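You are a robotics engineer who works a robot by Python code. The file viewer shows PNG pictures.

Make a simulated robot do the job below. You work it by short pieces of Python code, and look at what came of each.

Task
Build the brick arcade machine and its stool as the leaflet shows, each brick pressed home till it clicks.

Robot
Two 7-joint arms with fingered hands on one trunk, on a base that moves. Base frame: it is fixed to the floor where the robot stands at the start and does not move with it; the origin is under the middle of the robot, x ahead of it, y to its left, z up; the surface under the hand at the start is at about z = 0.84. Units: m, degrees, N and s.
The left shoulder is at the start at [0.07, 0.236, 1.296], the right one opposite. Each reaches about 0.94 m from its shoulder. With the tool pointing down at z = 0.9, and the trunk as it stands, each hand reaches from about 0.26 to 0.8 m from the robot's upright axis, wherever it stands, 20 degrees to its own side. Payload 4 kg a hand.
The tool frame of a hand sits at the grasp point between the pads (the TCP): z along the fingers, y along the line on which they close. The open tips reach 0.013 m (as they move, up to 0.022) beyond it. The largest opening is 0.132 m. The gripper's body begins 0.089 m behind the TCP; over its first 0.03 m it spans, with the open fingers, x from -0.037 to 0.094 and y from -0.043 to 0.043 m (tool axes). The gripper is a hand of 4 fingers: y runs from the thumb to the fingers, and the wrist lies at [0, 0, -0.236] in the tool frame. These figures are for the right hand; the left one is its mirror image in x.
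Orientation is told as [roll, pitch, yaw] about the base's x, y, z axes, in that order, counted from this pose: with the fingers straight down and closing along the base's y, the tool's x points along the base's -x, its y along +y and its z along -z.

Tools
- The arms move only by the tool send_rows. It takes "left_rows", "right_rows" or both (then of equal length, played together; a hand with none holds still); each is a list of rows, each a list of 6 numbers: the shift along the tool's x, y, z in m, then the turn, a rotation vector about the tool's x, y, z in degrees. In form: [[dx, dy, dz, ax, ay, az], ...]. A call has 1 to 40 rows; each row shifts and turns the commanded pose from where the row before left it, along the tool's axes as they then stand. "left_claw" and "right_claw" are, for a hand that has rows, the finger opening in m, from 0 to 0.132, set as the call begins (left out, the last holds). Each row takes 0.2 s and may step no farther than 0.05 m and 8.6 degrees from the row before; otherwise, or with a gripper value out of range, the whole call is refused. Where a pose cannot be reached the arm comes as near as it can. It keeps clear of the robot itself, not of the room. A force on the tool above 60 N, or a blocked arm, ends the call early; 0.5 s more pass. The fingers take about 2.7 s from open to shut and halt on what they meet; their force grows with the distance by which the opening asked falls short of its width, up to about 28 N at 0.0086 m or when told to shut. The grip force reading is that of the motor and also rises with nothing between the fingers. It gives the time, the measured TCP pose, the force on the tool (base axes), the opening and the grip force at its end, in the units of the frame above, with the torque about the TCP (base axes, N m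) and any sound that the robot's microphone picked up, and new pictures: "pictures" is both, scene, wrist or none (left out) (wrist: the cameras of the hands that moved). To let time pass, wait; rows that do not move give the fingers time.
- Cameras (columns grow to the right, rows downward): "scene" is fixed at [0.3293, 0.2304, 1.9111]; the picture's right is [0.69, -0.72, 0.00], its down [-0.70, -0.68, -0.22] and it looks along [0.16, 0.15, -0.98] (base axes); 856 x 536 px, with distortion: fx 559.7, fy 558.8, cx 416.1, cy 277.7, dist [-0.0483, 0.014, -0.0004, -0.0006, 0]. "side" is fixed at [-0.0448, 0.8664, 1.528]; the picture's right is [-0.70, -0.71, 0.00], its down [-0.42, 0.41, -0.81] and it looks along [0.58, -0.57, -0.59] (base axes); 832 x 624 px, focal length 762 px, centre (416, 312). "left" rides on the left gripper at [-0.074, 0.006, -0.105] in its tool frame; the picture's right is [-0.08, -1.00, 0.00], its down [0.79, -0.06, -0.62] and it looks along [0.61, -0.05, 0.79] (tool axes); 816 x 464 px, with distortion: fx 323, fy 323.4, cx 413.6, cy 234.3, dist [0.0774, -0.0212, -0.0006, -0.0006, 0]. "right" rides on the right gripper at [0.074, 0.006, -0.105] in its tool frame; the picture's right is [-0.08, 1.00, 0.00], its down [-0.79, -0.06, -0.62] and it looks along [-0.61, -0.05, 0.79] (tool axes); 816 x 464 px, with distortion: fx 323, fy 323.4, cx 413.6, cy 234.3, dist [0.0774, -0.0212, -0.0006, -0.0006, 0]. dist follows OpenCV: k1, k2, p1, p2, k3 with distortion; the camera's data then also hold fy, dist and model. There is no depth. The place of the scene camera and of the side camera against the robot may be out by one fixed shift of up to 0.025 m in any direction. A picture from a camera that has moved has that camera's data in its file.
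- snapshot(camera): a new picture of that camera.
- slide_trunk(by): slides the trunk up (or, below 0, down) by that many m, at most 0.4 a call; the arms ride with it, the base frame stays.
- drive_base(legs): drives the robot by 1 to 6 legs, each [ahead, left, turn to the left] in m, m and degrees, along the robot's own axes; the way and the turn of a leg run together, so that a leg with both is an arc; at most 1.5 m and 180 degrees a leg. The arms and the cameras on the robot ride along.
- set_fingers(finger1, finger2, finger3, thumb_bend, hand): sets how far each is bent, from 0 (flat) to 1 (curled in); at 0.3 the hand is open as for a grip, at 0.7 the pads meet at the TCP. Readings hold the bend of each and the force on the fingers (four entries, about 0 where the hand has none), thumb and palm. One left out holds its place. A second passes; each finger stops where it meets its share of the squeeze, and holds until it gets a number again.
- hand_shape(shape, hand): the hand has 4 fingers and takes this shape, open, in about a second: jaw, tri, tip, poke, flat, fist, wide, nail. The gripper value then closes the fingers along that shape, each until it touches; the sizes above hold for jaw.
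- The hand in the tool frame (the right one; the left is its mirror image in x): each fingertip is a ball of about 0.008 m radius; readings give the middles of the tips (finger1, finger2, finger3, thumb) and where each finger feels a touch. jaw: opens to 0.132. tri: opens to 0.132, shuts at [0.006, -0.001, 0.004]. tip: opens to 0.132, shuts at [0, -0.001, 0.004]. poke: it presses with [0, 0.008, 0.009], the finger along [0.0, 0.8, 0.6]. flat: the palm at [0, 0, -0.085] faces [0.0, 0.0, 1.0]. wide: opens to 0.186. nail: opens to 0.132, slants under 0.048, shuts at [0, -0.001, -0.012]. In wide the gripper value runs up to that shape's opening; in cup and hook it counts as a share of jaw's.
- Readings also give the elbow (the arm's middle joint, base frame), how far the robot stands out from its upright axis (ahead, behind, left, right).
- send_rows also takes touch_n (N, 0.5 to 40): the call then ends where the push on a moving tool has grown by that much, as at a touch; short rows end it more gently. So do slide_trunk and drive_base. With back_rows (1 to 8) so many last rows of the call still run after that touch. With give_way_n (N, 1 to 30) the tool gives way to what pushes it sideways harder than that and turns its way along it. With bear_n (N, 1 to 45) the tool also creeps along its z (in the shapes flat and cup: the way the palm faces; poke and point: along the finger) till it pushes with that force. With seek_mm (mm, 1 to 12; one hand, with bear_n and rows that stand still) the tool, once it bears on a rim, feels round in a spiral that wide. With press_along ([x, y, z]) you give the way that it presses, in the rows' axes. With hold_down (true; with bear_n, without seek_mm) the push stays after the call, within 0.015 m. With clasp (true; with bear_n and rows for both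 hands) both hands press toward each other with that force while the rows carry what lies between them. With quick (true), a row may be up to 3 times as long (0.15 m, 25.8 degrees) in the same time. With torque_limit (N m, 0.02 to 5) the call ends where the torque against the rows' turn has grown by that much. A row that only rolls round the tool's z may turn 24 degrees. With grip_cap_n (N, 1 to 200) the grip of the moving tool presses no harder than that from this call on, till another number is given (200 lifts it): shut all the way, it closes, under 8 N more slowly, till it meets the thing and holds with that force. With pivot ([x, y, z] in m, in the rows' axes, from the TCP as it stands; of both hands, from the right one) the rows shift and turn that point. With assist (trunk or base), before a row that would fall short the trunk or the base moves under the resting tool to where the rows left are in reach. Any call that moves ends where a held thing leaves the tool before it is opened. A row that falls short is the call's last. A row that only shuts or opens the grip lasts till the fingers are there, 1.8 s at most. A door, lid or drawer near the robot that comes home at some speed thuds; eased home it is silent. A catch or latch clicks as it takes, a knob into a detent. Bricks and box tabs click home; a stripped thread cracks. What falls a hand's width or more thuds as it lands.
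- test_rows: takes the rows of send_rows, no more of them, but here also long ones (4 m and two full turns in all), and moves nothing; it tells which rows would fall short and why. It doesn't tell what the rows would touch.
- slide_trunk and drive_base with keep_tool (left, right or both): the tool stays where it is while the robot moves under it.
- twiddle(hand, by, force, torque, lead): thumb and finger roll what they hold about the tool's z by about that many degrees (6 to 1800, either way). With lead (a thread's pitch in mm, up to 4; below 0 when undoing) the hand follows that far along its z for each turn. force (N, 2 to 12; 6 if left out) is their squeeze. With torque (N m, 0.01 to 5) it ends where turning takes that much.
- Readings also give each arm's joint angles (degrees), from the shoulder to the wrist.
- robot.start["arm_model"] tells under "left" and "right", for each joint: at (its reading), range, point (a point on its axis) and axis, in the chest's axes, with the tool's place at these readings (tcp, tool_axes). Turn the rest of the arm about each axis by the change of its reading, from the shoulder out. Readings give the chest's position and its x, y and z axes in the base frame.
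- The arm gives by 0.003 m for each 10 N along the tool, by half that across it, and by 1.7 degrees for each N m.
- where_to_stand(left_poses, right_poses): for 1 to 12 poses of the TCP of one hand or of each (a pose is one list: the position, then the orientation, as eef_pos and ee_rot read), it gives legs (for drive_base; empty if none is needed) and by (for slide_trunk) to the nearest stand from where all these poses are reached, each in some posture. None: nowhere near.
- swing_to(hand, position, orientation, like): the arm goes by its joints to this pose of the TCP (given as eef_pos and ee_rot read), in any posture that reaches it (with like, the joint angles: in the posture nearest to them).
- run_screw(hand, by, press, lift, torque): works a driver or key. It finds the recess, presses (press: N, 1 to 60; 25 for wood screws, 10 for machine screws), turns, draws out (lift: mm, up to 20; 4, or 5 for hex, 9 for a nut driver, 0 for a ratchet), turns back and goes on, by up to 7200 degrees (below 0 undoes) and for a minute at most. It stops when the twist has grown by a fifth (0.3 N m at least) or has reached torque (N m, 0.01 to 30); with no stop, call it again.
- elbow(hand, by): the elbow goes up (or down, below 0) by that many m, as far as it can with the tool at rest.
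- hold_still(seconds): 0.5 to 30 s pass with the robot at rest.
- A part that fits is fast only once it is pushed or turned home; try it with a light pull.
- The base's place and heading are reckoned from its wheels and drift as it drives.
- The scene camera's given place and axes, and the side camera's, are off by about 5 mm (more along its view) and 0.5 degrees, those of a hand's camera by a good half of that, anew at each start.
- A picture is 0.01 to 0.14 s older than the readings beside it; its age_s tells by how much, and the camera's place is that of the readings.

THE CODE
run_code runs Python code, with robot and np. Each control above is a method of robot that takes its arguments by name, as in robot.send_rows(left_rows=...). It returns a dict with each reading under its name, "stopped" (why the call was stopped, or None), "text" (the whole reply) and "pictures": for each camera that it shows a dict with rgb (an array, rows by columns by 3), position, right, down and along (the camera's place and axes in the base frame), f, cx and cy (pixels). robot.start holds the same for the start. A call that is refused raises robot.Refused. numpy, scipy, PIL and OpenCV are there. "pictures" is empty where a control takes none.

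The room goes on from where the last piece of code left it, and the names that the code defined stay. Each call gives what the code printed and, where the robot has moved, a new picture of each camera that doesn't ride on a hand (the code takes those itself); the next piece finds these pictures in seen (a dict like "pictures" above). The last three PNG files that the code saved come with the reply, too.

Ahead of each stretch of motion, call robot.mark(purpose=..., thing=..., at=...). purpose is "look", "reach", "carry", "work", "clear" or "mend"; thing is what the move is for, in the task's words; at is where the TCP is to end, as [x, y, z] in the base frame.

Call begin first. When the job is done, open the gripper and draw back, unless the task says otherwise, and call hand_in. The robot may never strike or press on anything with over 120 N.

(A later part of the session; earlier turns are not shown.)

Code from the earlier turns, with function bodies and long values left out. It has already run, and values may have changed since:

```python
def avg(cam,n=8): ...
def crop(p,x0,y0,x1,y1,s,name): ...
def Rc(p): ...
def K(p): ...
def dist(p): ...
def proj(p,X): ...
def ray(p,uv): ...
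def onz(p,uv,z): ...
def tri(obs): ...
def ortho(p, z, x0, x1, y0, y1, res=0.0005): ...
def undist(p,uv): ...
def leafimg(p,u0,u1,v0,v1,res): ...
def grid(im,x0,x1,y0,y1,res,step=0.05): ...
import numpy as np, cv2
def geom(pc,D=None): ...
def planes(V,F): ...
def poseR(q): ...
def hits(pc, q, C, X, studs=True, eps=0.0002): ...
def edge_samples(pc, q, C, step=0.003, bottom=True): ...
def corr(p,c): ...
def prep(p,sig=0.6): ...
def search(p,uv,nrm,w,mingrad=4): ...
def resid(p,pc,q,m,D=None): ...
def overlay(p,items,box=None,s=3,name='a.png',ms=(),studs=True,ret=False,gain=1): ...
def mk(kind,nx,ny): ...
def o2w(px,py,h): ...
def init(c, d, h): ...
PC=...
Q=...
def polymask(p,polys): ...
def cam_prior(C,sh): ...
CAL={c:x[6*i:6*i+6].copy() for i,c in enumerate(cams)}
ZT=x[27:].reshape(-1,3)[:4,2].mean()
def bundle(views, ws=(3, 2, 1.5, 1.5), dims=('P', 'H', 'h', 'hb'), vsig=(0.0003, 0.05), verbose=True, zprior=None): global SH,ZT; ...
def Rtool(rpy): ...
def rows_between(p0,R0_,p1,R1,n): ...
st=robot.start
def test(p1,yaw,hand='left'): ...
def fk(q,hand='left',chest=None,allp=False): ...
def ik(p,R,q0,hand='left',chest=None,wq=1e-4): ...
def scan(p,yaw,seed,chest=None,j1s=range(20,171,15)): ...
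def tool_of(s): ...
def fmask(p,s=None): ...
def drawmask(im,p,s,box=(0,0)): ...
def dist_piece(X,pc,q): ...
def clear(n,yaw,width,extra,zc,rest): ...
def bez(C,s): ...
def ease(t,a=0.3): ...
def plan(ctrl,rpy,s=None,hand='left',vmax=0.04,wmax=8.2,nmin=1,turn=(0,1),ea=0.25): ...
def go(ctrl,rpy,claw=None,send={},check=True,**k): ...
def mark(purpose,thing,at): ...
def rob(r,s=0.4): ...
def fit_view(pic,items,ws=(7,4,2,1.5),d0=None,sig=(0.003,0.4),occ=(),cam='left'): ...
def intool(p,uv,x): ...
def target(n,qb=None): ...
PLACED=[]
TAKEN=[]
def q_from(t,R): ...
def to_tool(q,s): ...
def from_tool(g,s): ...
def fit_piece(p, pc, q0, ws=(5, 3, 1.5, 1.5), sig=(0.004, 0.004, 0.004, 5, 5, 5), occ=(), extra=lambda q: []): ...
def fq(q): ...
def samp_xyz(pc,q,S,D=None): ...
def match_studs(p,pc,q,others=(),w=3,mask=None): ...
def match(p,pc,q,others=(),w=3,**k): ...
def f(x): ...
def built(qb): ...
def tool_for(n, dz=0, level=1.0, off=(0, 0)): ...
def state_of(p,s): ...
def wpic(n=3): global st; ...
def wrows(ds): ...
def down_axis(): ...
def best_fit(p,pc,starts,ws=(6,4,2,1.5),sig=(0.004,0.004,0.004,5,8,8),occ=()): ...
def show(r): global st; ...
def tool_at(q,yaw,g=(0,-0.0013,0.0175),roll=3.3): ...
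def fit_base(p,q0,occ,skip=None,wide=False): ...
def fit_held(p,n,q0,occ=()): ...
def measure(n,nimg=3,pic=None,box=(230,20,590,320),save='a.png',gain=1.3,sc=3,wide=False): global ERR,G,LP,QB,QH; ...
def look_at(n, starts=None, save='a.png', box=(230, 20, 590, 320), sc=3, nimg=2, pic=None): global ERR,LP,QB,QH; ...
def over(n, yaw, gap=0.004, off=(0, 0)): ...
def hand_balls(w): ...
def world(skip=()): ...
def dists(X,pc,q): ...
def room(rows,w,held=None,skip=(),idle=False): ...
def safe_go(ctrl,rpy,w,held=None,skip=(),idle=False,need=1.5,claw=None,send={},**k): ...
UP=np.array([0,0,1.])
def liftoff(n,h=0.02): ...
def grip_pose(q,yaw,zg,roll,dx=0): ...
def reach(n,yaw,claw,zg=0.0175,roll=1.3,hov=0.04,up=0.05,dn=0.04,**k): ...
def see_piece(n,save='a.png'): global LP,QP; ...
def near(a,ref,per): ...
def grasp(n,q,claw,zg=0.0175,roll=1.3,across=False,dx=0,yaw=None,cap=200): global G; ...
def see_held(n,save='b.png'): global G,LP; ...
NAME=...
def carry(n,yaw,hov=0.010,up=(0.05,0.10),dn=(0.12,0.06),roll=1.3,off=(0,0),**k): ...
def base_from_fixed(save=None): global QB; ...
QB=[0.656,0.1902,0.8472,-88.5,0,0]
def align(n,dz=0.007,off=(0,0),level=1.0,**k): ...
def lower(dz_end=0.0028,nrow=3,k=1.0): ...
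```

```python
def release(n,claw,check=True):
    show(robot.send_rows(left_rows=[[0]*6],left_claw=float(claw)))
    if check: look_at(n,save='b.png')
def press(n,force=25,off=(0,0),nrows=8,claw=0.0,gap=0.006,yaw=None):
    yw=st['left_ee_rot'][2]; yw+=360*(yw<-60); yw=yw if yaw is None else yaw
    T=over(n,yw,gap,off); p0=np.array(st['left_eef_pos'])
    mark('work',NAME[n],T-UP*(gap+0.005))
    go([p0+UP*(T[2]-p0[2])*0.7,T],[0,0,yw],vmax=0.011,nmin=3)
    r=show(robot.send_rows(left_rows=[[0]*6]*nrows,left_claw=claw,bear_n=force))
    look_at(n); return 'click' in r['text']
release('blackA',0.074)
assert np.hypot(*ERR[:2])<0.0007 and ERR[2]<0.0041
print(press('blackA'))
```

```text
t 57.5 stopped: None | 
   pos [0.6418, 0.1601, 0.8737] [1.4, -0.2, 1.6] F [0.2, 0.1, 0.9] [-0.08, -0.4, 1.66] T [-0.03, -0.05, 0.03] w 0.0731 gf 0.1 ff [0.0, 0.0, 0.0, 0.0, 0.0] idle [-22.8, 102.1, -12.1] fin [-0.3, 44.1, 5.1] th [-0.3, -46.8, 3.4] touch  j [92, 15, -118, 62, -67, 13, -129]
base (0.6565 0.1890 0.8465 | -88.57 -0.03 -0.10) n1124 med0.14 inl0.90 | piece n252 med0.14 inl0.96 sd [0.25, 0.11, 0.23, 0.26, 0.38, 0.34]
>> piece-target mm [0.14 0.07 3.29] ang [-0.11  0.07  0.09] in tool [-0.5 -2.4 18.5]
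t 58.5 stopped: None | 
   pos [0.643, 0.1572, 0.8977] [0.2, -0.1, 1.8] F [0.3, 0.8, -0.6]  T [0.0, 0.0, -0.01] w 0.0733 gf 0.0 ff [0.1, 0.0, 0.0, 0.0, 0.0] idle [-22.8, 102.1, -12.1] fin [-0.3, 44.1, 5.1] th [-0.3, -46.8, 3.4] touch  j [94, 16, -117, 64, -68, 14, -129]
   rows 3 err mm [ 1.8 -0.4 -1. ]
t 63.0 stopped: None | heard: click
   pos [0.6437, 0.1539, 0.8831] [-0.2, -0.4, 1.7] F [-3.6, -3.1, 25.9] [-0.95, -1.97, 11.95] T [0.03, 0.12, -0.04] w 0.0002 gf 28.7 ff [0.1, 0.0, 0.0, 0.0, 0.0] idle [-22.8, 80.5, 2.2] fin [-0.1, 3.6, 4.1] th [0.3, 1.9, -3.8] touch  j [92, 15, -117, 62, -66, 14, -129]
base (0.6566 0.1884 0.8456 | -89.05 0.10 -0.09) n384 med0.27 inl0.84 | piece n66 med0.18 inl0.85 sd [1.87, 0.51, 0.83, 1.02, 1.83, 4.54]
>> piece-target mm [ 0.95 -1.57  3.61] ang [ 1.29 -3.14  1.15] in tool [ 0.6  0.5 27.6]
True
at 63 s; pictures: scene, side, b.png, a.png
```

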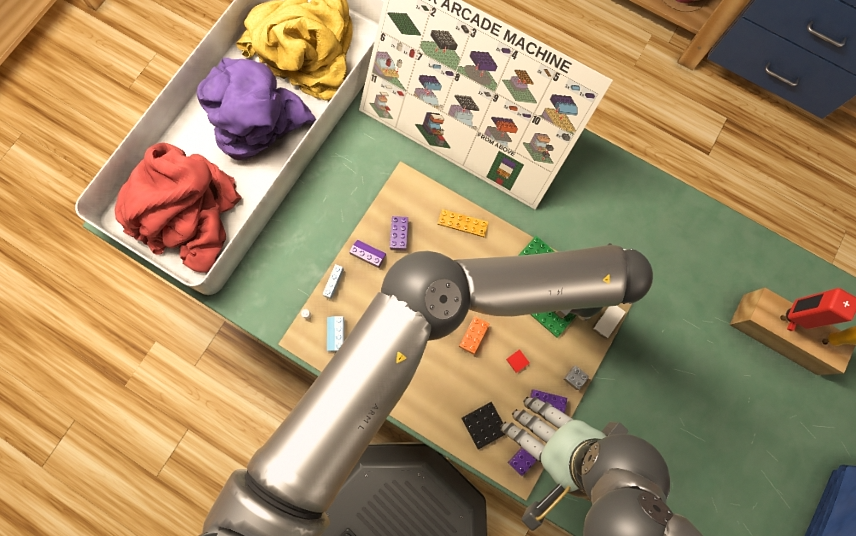

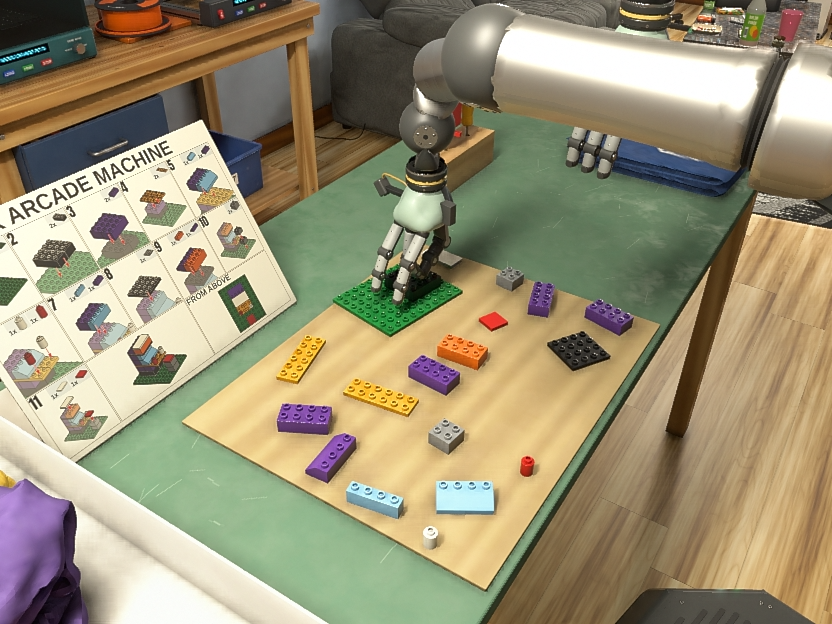

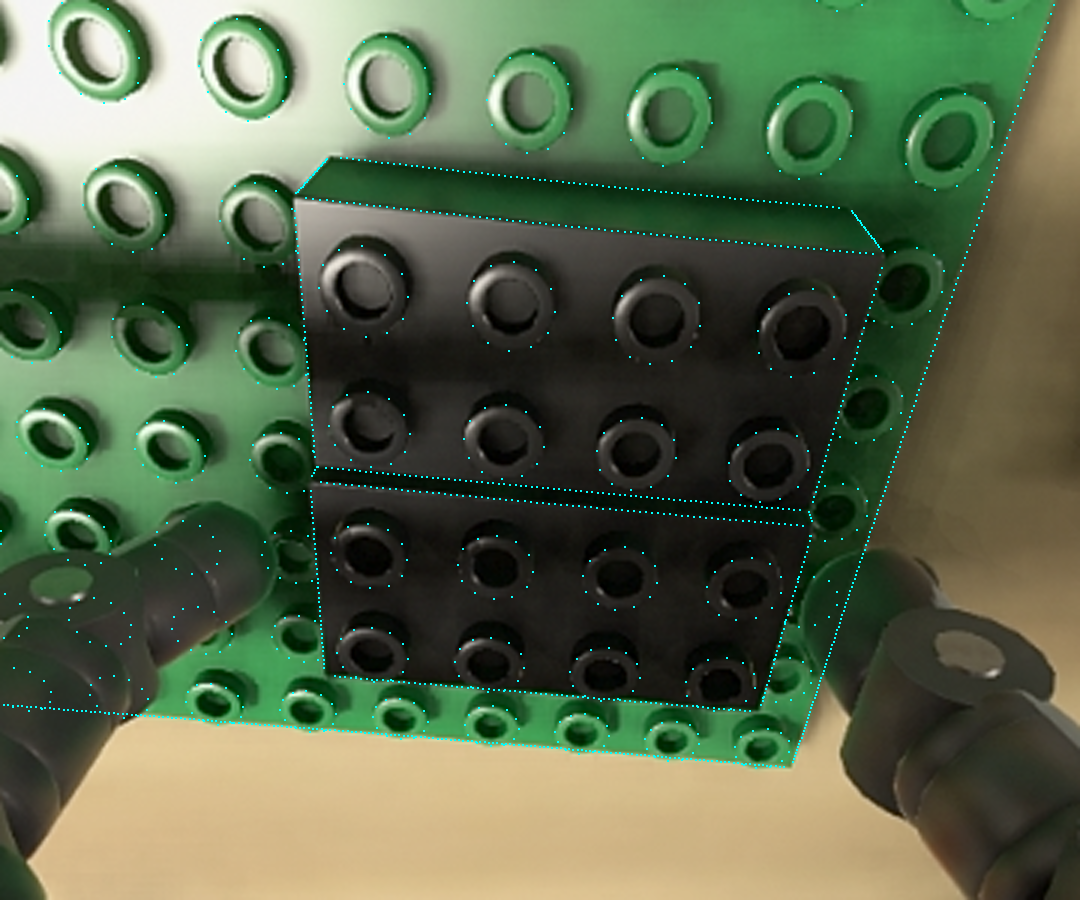

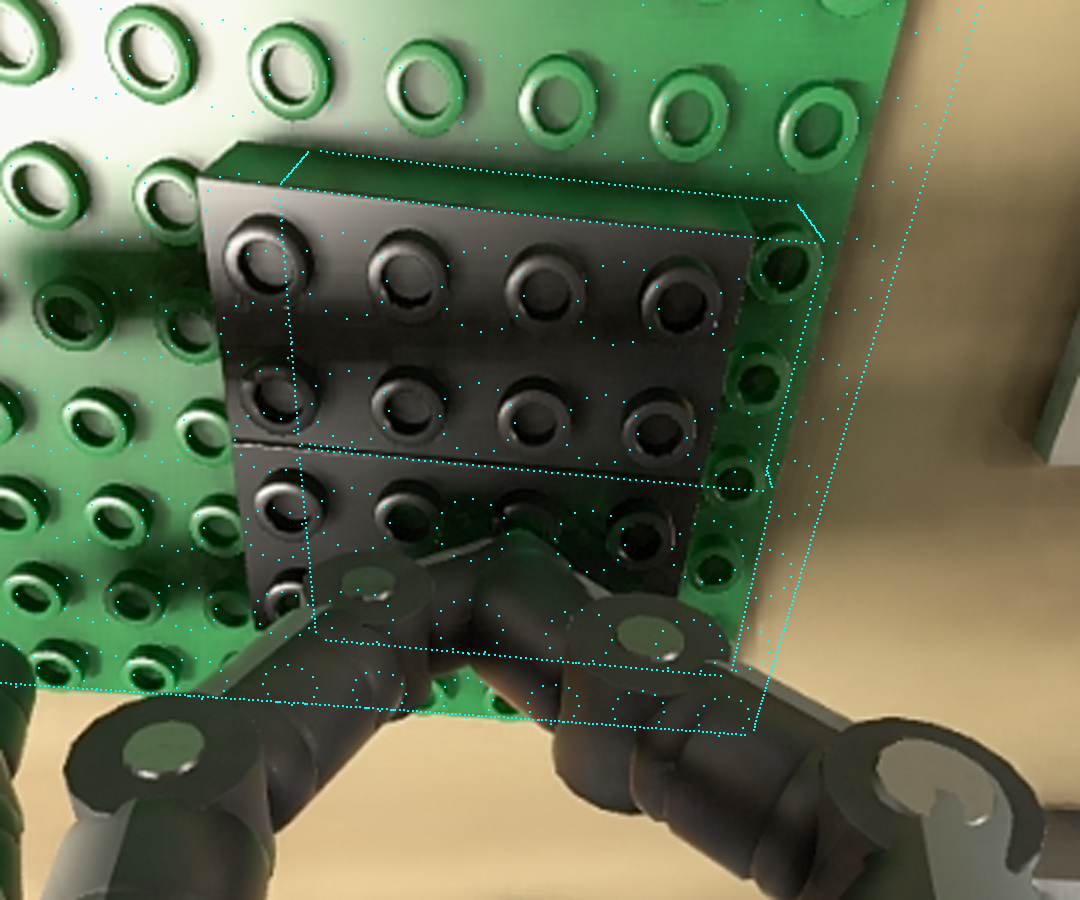

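```python
lib13=r'''
def fit_base(p,q0,occ,skip=None,wide=0):
    ex=lambda q:[(PC[k],target(k,q)) for k in PLACED if k!=skip]
    best=None; g={0:[0],1:[0,-0.004,0.004],2:[0,-0.004,0.004,-0.008,0.008]}[int(wide)]
    for dx,dy in [(a,b) for a in g for b in g]:
        q=[q0[0]+dx,q0[1]+dy,q0[2],q0[3]]
        for k in range(4):
            q2,i,m=fit_piece(p,PC['base'],q[:4],ws=(5,3,1.5) if k==0 else (3,1.5),sig=(0.01,0.01,0.003,3,0.15,0.15),occ=occ,extra=ex)
            d=np.linalg.norm(np.array(q2[:3])-q[:3]); q=q2
            if d<0.00015: break
        sc=i['n']*i['inl']
        if best is None or sc>best[0]: best=(sc,q,i)
        if wide and i['med']<0.18 and i['inl']>0.86 and sc>=best[0]: break
    if wide<2 and (best[2]['inl']<0.85 or best[2]['med']>0.21): return fit_base(p,q0,occ,skip,2)
    return best[1],best[2]
def base_from_fixed(use=True):
    global QB
    out=[]
    for c in ('scene','side'):
        p=dict(robot.snapshot(camera=c)['pictures'][c]); prep(p); p=corr(p,CAL[c])
        try:
            q=[QB[0],QB[1],ZT+0.0005,QB[3]]
            for ws in ((7,5,3),(3,1.5)): q,i,m=fit_piece(p,PC['base'],q[:4],ws=ws,sig=(0.01,0.01,1e-5,3,0.001,0.001),extra=built)
            print('  ',c,fq(q[:4]),i['n'],i['inl'])
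            if i['inl']>0.85 and i['n']>90: out.append((i['n']*i['inl'],q))
        except ValueError: pass
    if out and use:
        q=max(out,key=lambda a:a[0])[1]; print('   work moved mm',np.round((np.array(q[:2])-QB[:2])*1e3,1),'deg %.1f'%(q[3]-QB[3])); QB=[q[0]+0.001,q[1],0.8472,q[3],0,0]
def liftoff(n,h=0.032):
    mark('clear',NAME[n],np.array(st['left_eef_pos'])+UP*(h-0.007))
    show(robot.send_rows(left_rows=wrows([[0,0,h*0.25],[0,0,h*0.4],[0,0,h*0.35]]))); wpic(1)
'''
exec(lib13)
QB=[0.6566,0.1965,0.8465,-88.6,0,0]
liftoff('blackA'); look_at('blackA',save='b.png'); PLACED.append('blackA')
q=reach('purB',Q['purB'][3]+270,0.078)
base_from_fixed()
```

```text
t 64.2 stopped: None | 
   pos [0.6433, 0.1577, 0.9022] [0.1, -0.2, 1.7] F [-0.2, 0.2, 0.2]  T [0.02, -0.05, 0.01] w 0.0002 gf 27.6 ff [0.0, 0.1, 0.1, 0.0, 0.0] idle [-22.2, 78.3, 4.1] fin [-0.1, 5.0, 5.0] th [0.4, 2.9, -2.5] touch  j [94, 17, -116, 65, -68, 14, -128]
base (0.6578 0.1962 0.8467 | -88.38 -0.06 0.07) n1037 med0.14 inl0.90 | piece n169 med0.15 inl0.96 sd [0.73, 0.19, 0.36, 0.32, 0.63, 1.56]
>> piece-target mm [-0.12  0.12 -0.  ] ang [0.   0.09 0.05] in tool [-0.3  6.1 49.8]
room [(np.float64(15.4), 'blackA', 'row0.0', 'ball0'), (np.float64(20.8), 'blackB', 'row0.0', 'ball0'), (np.float64(21.1), 'purB', 'row17.8', 'ball3')]
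t 68.2 stopped: None | 
   pos [0.4822, 0.2983, 0.9032] [1.1, 0.0, 98.4] F [0.8, -0.3, 0.2]  T [-0.02, 0.01, -0.01] w 0.0775 gf 0.0 ff [0.1, 0.0, 0.0, 0.1, 0.0] idle [-22.9, 102.5, -12.6] fin [0.1, 47.4, 4.6] th [0.8, -48.9, 4.2] touch  j [98, 52, -115, 107, -71, 0, -28]
   rows 18 err mm [ 1.1  0.9 -0.6]
piece purB (0.4808 0.2977 0.8466 | -171.59 -0.12 0.01) moved mm [-0.3  0.3  0.3] yaw 0.07 {'n': 308, 'med': 0.1, 'inl': 0.99, 'sd': array([0.06, 0.12, 0.22, 0.15, 0.14, 0.14])}
   scene (0.6572 0.1964 0.8468 | -88.33) 141 0.97
   side (0.6569 0.1967 0.8468 | -88.36) 132 0.86
   work moved mm [-0.6  0.1] deg 0.1
at 68 s; pictures: scene, side, b.png, a.png
```

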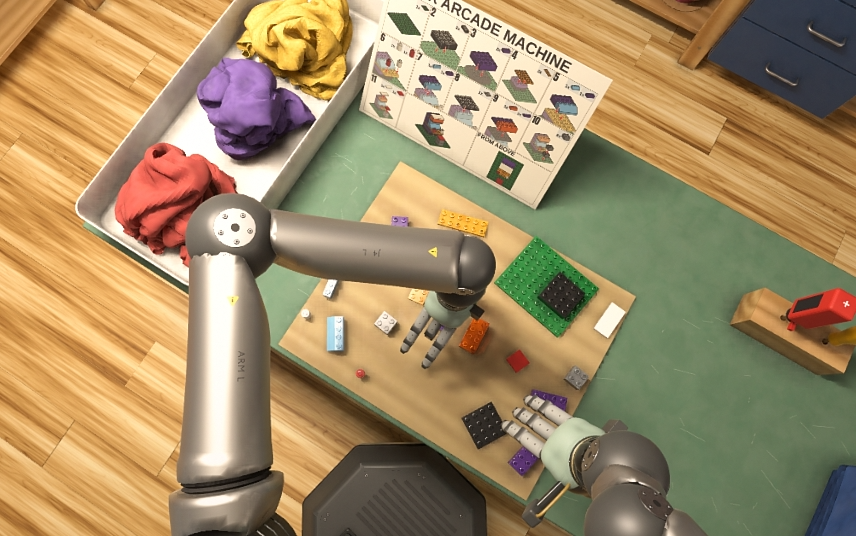

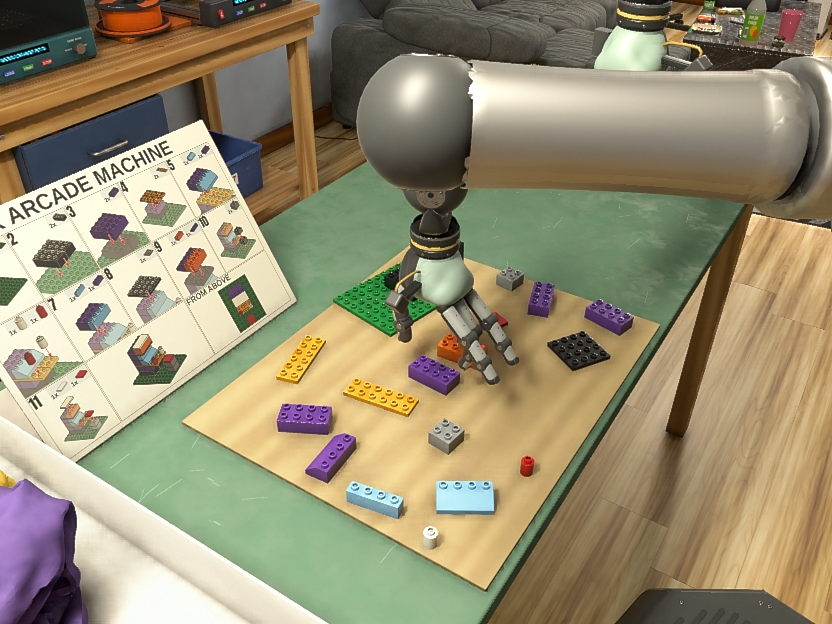

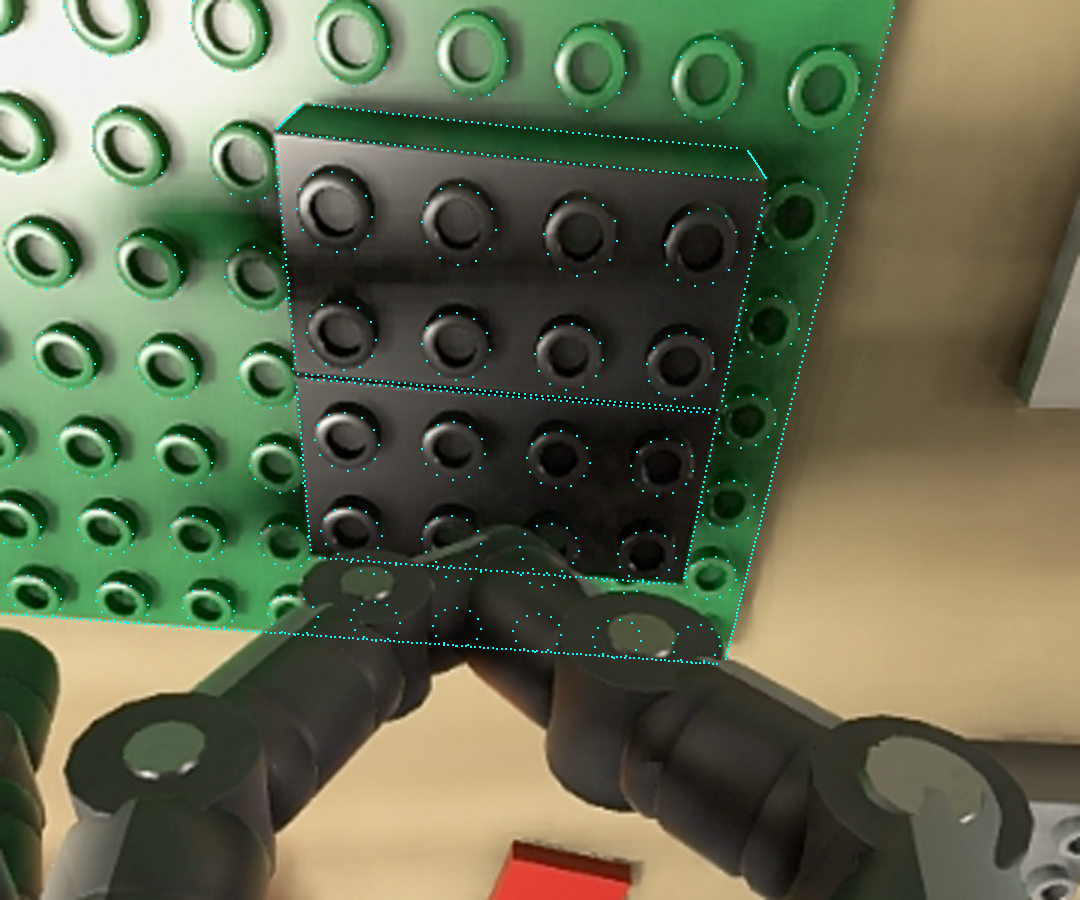

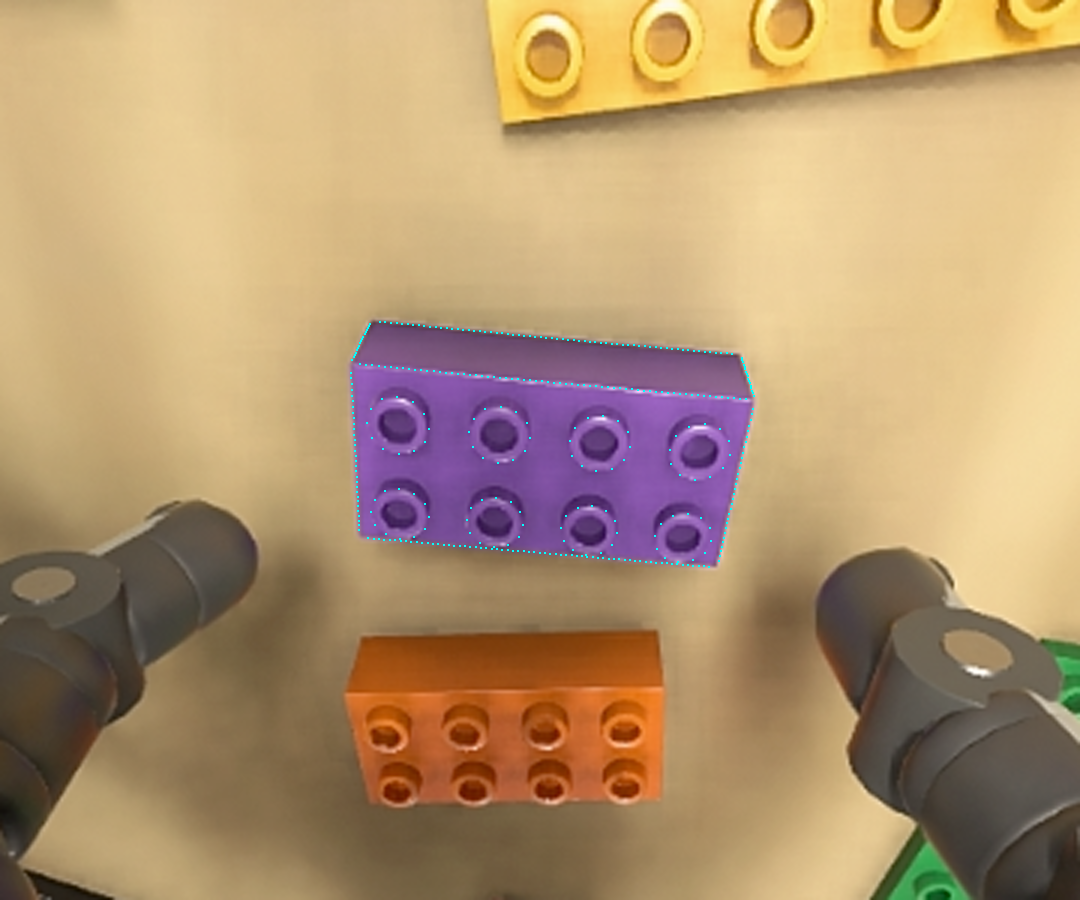

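```python
grasp('purB',q,0.042)
carry('purB',91.6,hov=0.011,up=(0.04,0.07),dn=(0.06,0.03))
```

```text
room [(np.float64(38.6), 'greyA', 'row3.8', 'ball6'), (np.float64(39.1), 'orange', 'row3.8', 'ball4'), (np.float64(48.7), 'yelB', 'row3.8', 'ball3')]
t 70.1 stopped: None | 
   pos [0.4813, 0.2978, 0.8635] [1.3, 0.0, 98.3] F [-0.2, -0.1, 0.1]  T [-0.03, -0.03, 0.01] w 0.0775 gf 0.0 ff [0.0, 0.0, 0.0, 0.1, 0.0] idle [-22.9, 102.5, -12.6] fin [0.1, 47.4, 4.6] th [0.8, -48.9, 4.2] touch  j [93, 51, -116, 104, -67, -3, -30]
   rows 4 err mm [ 0.6  0.1 -0.6]
t 71.7 stopped: None | 
   pos [0.4808, 0.2974, 0.8633] [1.3, -0.1, 98.3] F [-0.8, -0.1, -0.4] [0.22, 0.08, 0.25] T [0.01, 0.02, 0.0] w 0.0504 gf 27.4 ff [0.0, 27.3, 0.0, 0.0, 27.3] idle [-23.5, 91.7, -3.5] fin [0.0, 33.3, 4.8] th [0.5, -35.0, 3.3] touch [None, [-0.3, 31.9, 4.6], None, [-0.1, -32.0, 3.4]] j [93, 51, -116, 104, -67, -3, -30]
held (0.4825 0.2974 0.8479 | -171.55 -0.42 -0.34) {'n': 276, 'med': 0.15, 'inl': 0.99, 'sd': array([0.09, 0.13, 0.17, 0.23, 0.23, 0.34])} in tool [-0.2 -0.7 16.8]
room [(np.float64(6.7), 'blackA', 'row9.8', 'ball29'), (np.float64(6.8), 'blackB', 'row9.8', 'ball23'), (np.float64(22.0), 'orange', 'row2.0', 'ball25')]
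t 74.7 stopped: None | 
   pos [0.6588, 0.1476, 0.8998] [1.2, -0.1, 91.6] F [-0.1, 1.4, 0.4]  T [-0.02, 0.03, 0.01] w 0.0505 gf 27.5 ff [0.0, 27.2, 0.0, 0.0, 27.1] idle [-23.2, 87.4, -0.4] fin [0.0, 33.3, 4.8] th [0.5, -35.0, 3.3] touch [None, [0.4, 32.8, 4.9], None, [0.7, -32.4, 2.7]] j [94, 11, -120, 55, -68, 20, -42]
   rows 10 err mm [-0.4 -0.5 -0.8]
base (0.6564 0.1965 0.8471 | -88.46 -0.14 -0.04) n881 med0.11 inl0.98 | held n281 med0.18 inl0.97 sd [0.1, 0.14, 0.18, 0.23, 0.24, 0.35]
>> held-target mm [ 0.3   0.29 11.29] yaw 0.07 tilt [-0.36 -0.36] | in tool mm [-0.4 -0.8 16.7]
at 75 s; pictures: scene, side, b.png, a.png
```

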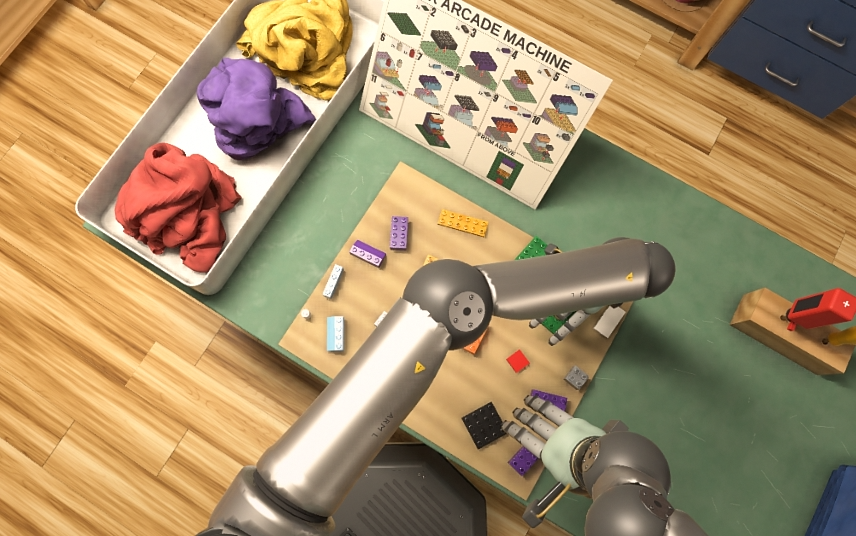

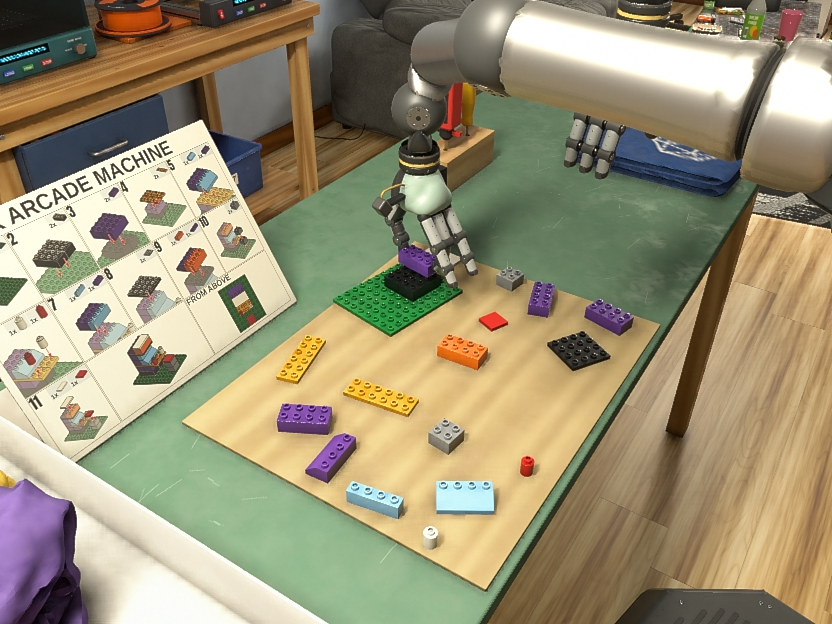

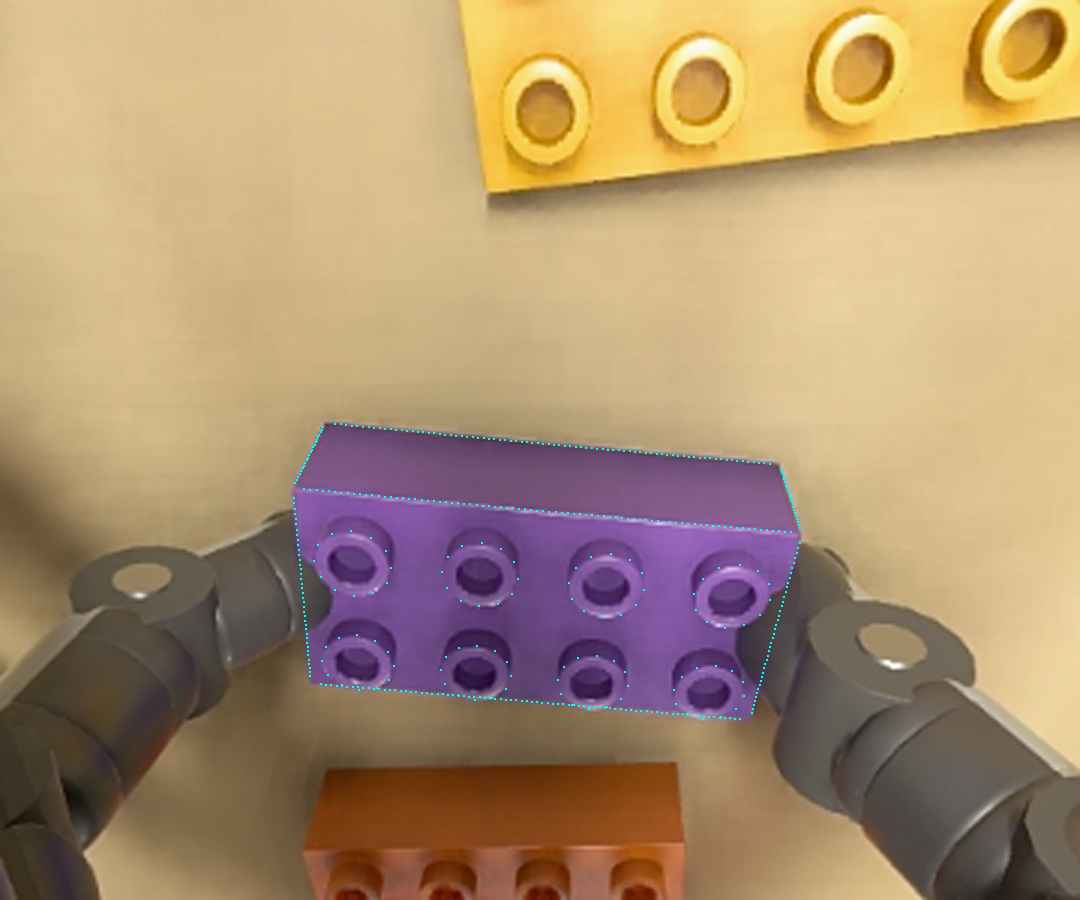

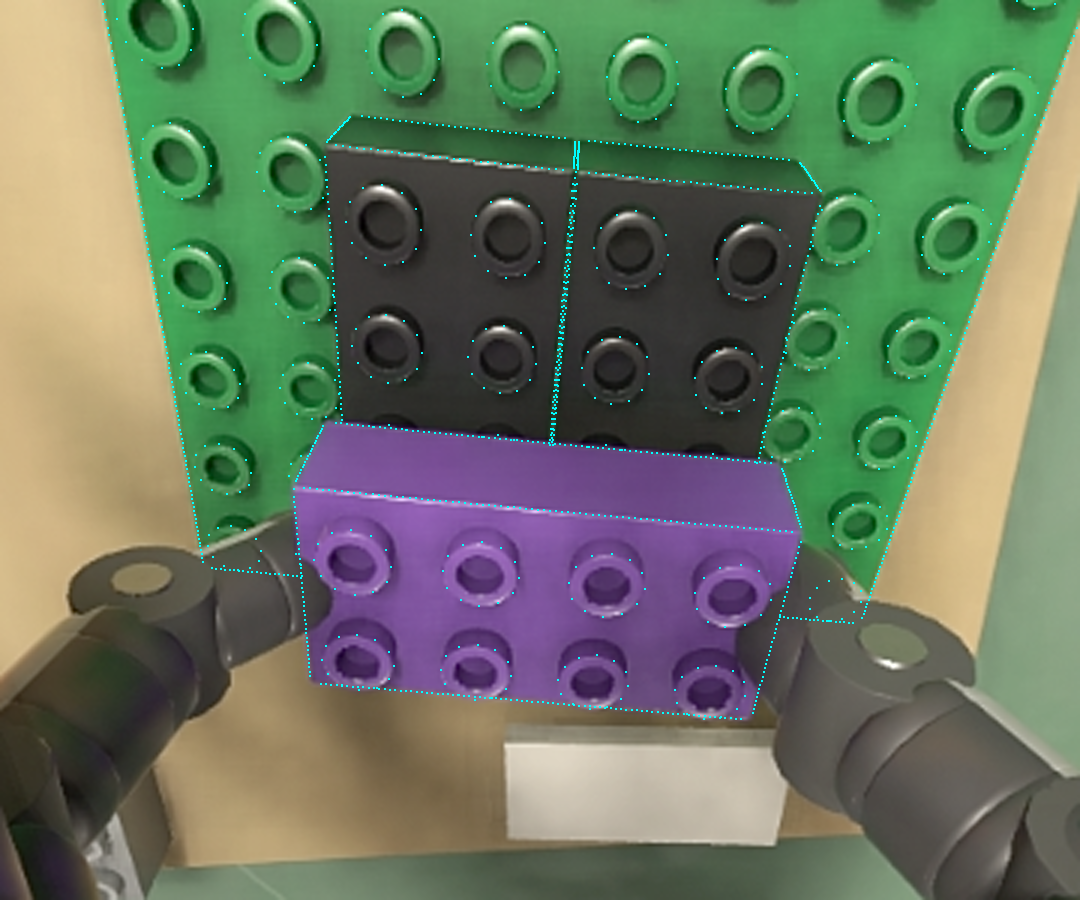

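```python
def top_of(n): return geom(PC[n])[3]+0.0003+(0.0044 if PC[n]['kind']!='tile' else 0)
def press1(n,force=25,off=(0,0),nrows=7,gap=0.005,roll=-10,reach_=0.009):
    # the middle finger alone, hand open and tipped
    yw=st['left_ee_rot'][2]; yw+=360*(yw<-60); rpy=[roll,0,yw]; R=Rtool(rpy)
    t=target(n,QB); X=np.array(t[:3])+poseR(t)@np.array([off[0],off[1],top_of(n)+max(ERR[2],0)+gap+reach_])
    tip=np.array(st['left_fingertips'][1]); tip[0]=0; T=X-R@tip; p0=np.array(st['left_eef_pos'])
    mark('work',NAME[n],T-UP*(gap+0.006))
    T0,R0_=tool_of(st); f0=T0+R0_@tip; rise=X[2]-f0[2]
    safe_go([p0+UP*(rise+0.004),p0+UP*(rise+0.016),T+UP*0.012,T],rpy,st['left_gripper_width'],need=0.5,vmax=0.018,nmin=4,turn=(0.3,1),skip=())
    r=show(robot.send_rows(left_rows=[[0]*6]*nrows,bear_n=force,press_along=down_axis()))
    look_at(n); return 'click' in r['text']
def world(skip=()):
    W=[(n,PC[n],Q[n]) for n in Q if n not in TAKEN and n!='base' and n not in skip]
    W+=[('base',PC['base'],QB)]+[(n,PC[n],target(n,QB)) for n in PLACED if n not in skip]
    return W+[(n,PC[n],list(np.array(target(n,QB))+[0,0,0.0035,0,0,0])) for n in SET if n not in skip and n not in PLACED]
SET=[]
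def engaged(): return np.hypot(*ERR[:2])<0.0007 and ERR[2]<0.0041
r=lower(nrow=4); measure('purB',save=None)
assert engaged()
release('purB',0.078); SET.append('purB')
assert engaged()
print(press1('purB'))
```

```text
t 75.9 stopped: None | 
   pos [0.6595, 0.1482, 0.893] [1.2, -0.1, 91.6] F [1.1, 1.2, 3.2]  T [0.01, 0.02, 0.0] w 0.0505 gf 27.5 ff [0.0, 26.8, 0.0, 0.1, 27.7] idle [-23.2, 87.4, -0.4] fin [0.0, 33.3, 4.8] th [0.5, -35.0, 3.3] touch [None, [0.4, 32.4, 5.6], None, [0.3, -31.5, 3.0]] j [93, 11, -120, 54, -68, 20, -42]
base (0.6577 0.1975 0.8463 | -88.39 -0.09 -0.09) n876 med0.12 inl0.98 | held n279 med0.15 inl0.98 sd [0.1, 0.14, 0.17, 0.23, 0.23, 0.35]
>> held-target mm [-0.72 -0.43  4.32] yaw 0.08 tilt [-0.45 -0.2 ] | in tool mm [-0.4 -0.8 16.6]
Traceback (most recent call last):
  File "code48", line 20, in <module>
    assert engaged()
           ~~~~~~~^^
AssertionError
at 76 s; pictures: scene, side
```

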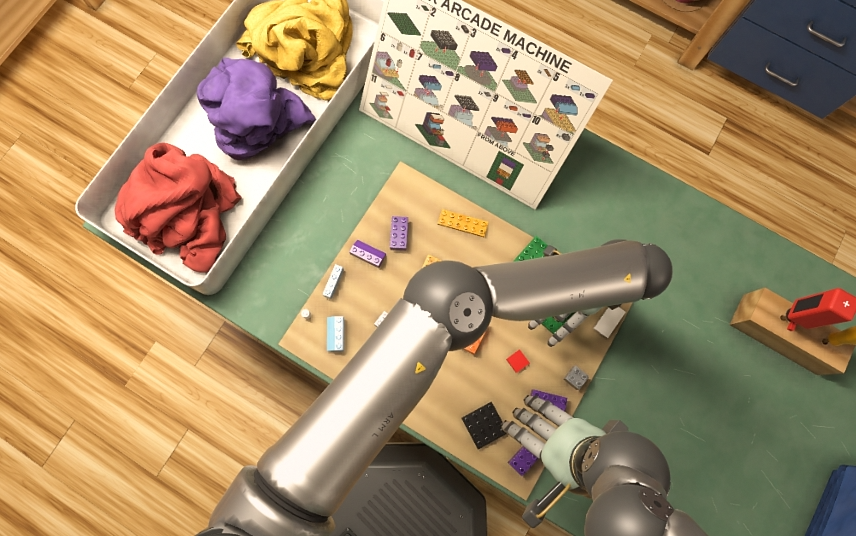

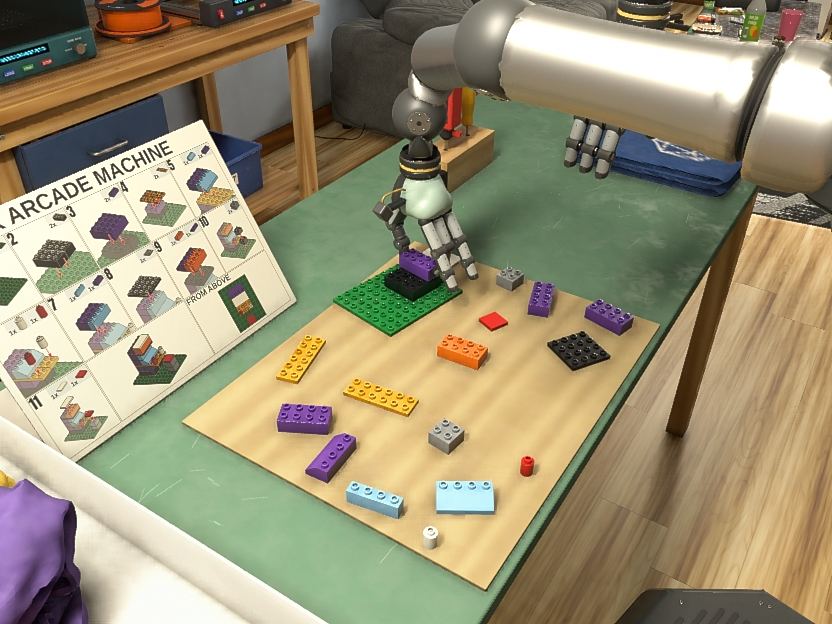

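```python
def nudge(n,k=1.1,dz=0.0):
    e=ERR; show(robot.send_rows(left_rows=wrows([[-k*e[0]/2,-k*e[1]/2,dz/2]]*2))); measure(n,save=None)
nudge('purB')
```

```text
t 76.4 stopped: None | 
   pos [0.6596, 0.1481, 0.8929] [1.3, 0.0, 91.7] F [-1.0, 1.4, 5.1]  T [-0.01, 0.09, -0.02] w 0.0505 gf 27.4 ff [0.1, 28.0, 0.1, 0.0, 27.5] idle [-23.2, 87.4, -0.4] fin [0.0, 33.3, 4.8] th [0.5, -35.0, 3.3] touch [None, [0.0, 31.9, 5.0], None, [-0.2, -32.4, 2.8]] j [93, 10, -120, 54, -68, 20, -42]
base (0.6578 0.1975 0.8463 | -88.40 -0.09 -0.10) n877 med0.11 inl0.98 | held n279 med0.16 inl0.99 sd [0.1, 0.14, 0.17, 0.23, 0.23, 0.34]
>> held-target mm [-0.79 -0.5   4.35] yaw 0.09 tilt [-0.25 -0.15] | in tool mm [-0.5 -0.7 16.4]
at 76 s; pictures: scene, side
```

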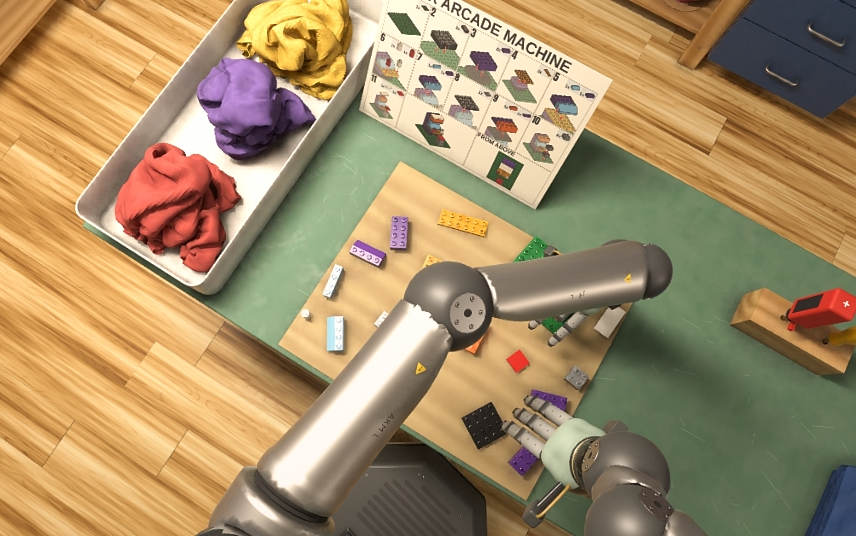

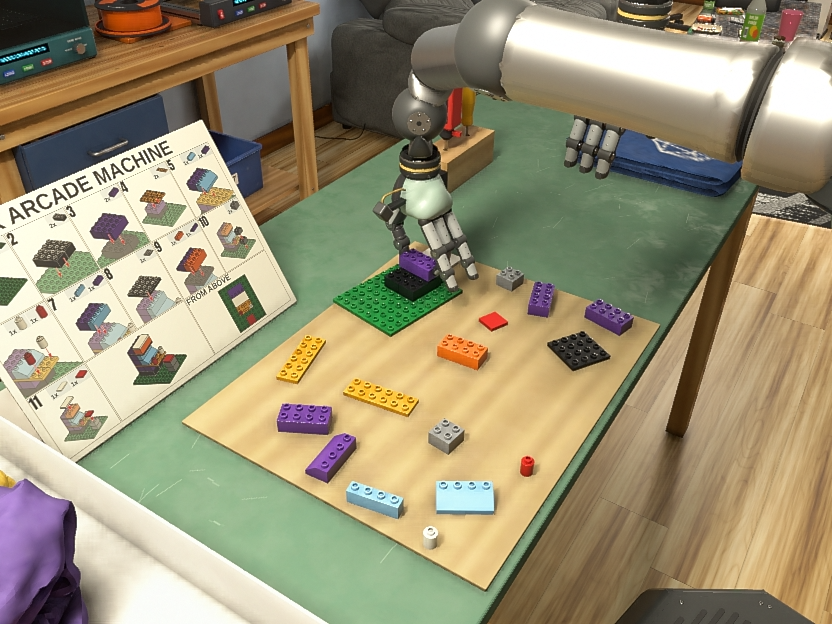

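```python
r=show(robot.send_rows(left_rows=wrows([[0,0.0002,0.0008],[0,0,0.0008]]))); measure('purB',save=None)
```

```text
t 77.0 stopped: None | 
   pos [0.6589, 0.1479, 0.8919] [1.3, -0.1, 91.6] F [0.2, 0.9, 1.2]  T [0.03, -0.01, -0.01] w 0.0506 gf 27.9 ff [0.1, 28.2, 0.0, 0.1, 27.7] idle [-23.2, 87.4, -0.4] fin [0.0, 33.3, 4.8] th [0.5, -35.0, 3.3] touch [None, [0.6, 31.9, 5.0], None, [-0.1, -32.3, 3.5]] j [93, 10, -120, 54, -68, 20, -42]
base (0.6574 0.1970 0.8474 | -88.34 -0.14 -0.03) n874 med0.11 inl0.98 | held n280 med0.15 inl0.98 sd [0.1, 0.14, 0.17, 0.23, 0.23, 0.35]
>> held-target mm [0.01 0.06 3.84] yaw -0.02 tilt [-0.41 -0.28] | in tool mm [-0.5 -0.7 16.6]
at 77 s; pictures: scene, side
```

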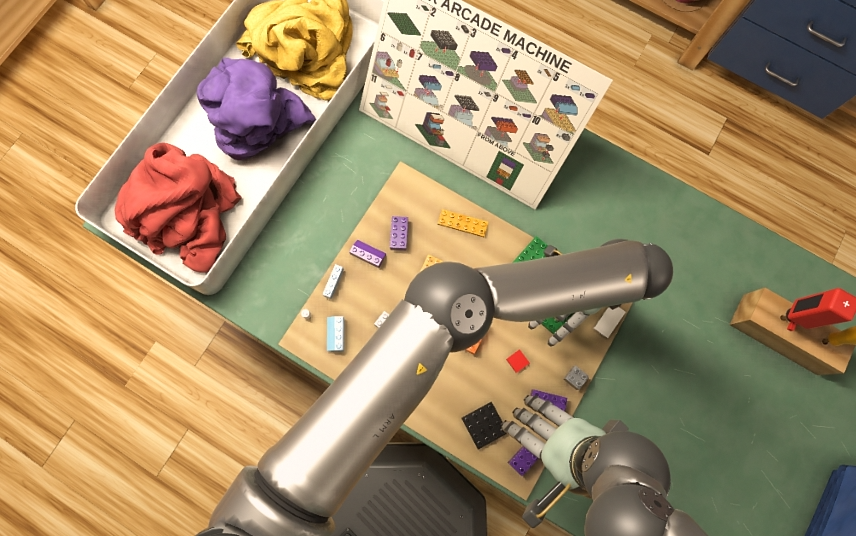

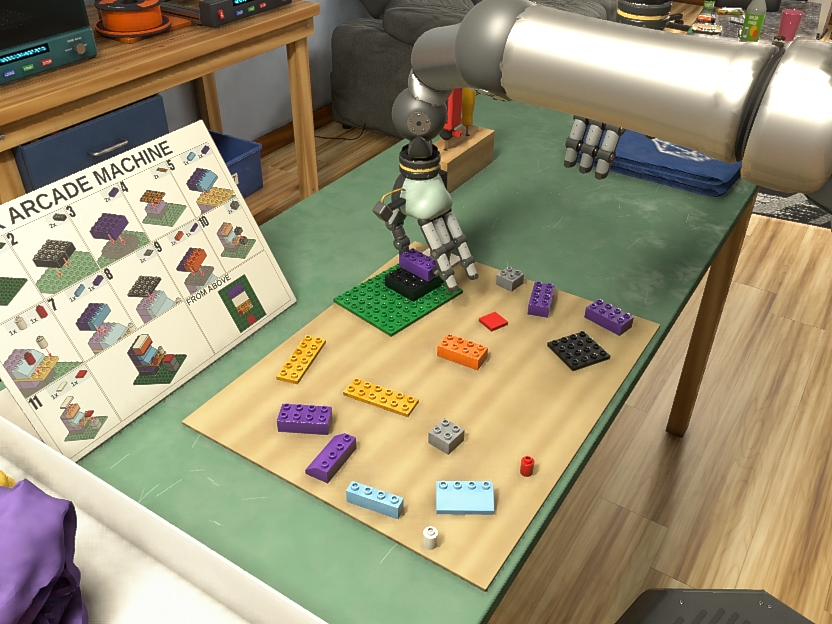

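```python
release('purB',0.078); SET.append('purB')
assert engaged()
print(press1('purB'))
```

```text
t 78.4 stopped: None | 
   pos [0.6594, 0.1483, 0.8922] [1.2, -0.1, 91.6] F [-1.3, -0.2, -0.1] [0.19, -0.14, 0.13] T [0.03, -0.04, 0.01] w 0.0774 gf 0.2 ff [0.0, 0.1, 0.0, 0.0, 0.1] idle [-23.2, 100.1, -10.3] fin [0.3, 46.4, 5.9] th [-0.2, -47.9, 3.8] touch  j [93, 10, -120, 54, -68, 20, -42]
base (0.6585 0.1964 0.8469 | -88.40 -0.06 -0.08) n880 med0.11 inl0.98 | piece n337 med0.13 inl0.99 sd [0.07, 0.11, 0.12, 0.2, 0.22, 0.3]
>> piece-target mm [-0.03  0.08  3.88] ang [-0.12 -0.24 -0.33] in tool [-0.  -0.1 16.8]
room [(np.float64(5.9), 'purB', 'row1.2', 'ball0'), (np.float64(11.5), 'blackB', 'row0.0', 'ball3'), (np.float64(11.9), 'blackA', 'row0.0', 'ball0')]
t 80.1 stopped: None | 
   pos [0.7032, 0.1497, 0.9254] [-9.7, 0.2, 91.7] F [-0.5, 0.8, 0.5]  T [0.0, -0.02, 0.0] w 0.0785 gf 0.0 ff [0.0, 0.1, 0.0, 0.0, 0.1] idle [-23.1, 100.9, -9.4] fin [0.3, 46.4, 5.9] th [-0.2, -47.9, 3.8] touch  j [96, 14, -118, 60, -63, 10, -39]
   rows 6 err mm [-1.2 -0.  -2.2]
t 82.0 stopped: None | heard: click
   pos [0.7026, 0.1494, 0.9111] [-8.7, 0.1, 91.6] F [-0.9, 1.5, 23.1] [-0.25, 0.49, 13.4] T [0.02, 0.99, -0.01] w 0.075 gf 0.0 ff [0.1, 23.8, 0.0, 0.0, 0.0] idle [-23.1, 100.9, -9.4] fin [-0.4, 44.6, 5.1] th [0.3, -48.9, 4.1] touch [None, [-1.7, 47.3, 13.6], None, None] j [94, 12, -118, 56, -63, 12, -41]
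base (0.6584 0.1958 0.8475 | -88.30 -0.12 -0.05) n911 med0.12 inl0.99 | piece n242 med0.13 inl0.99 sd [0.13, 0.15, 0.22, 0.22, 0.29, 0.38]
>> piece-target mm [0.07 0.11 0.33] ang [ 0.04 -0.21 -0.24] in tool [-0.2 48.7 31.9]
True
at 82 s; pictures: scene, side, b.png, a.png
```

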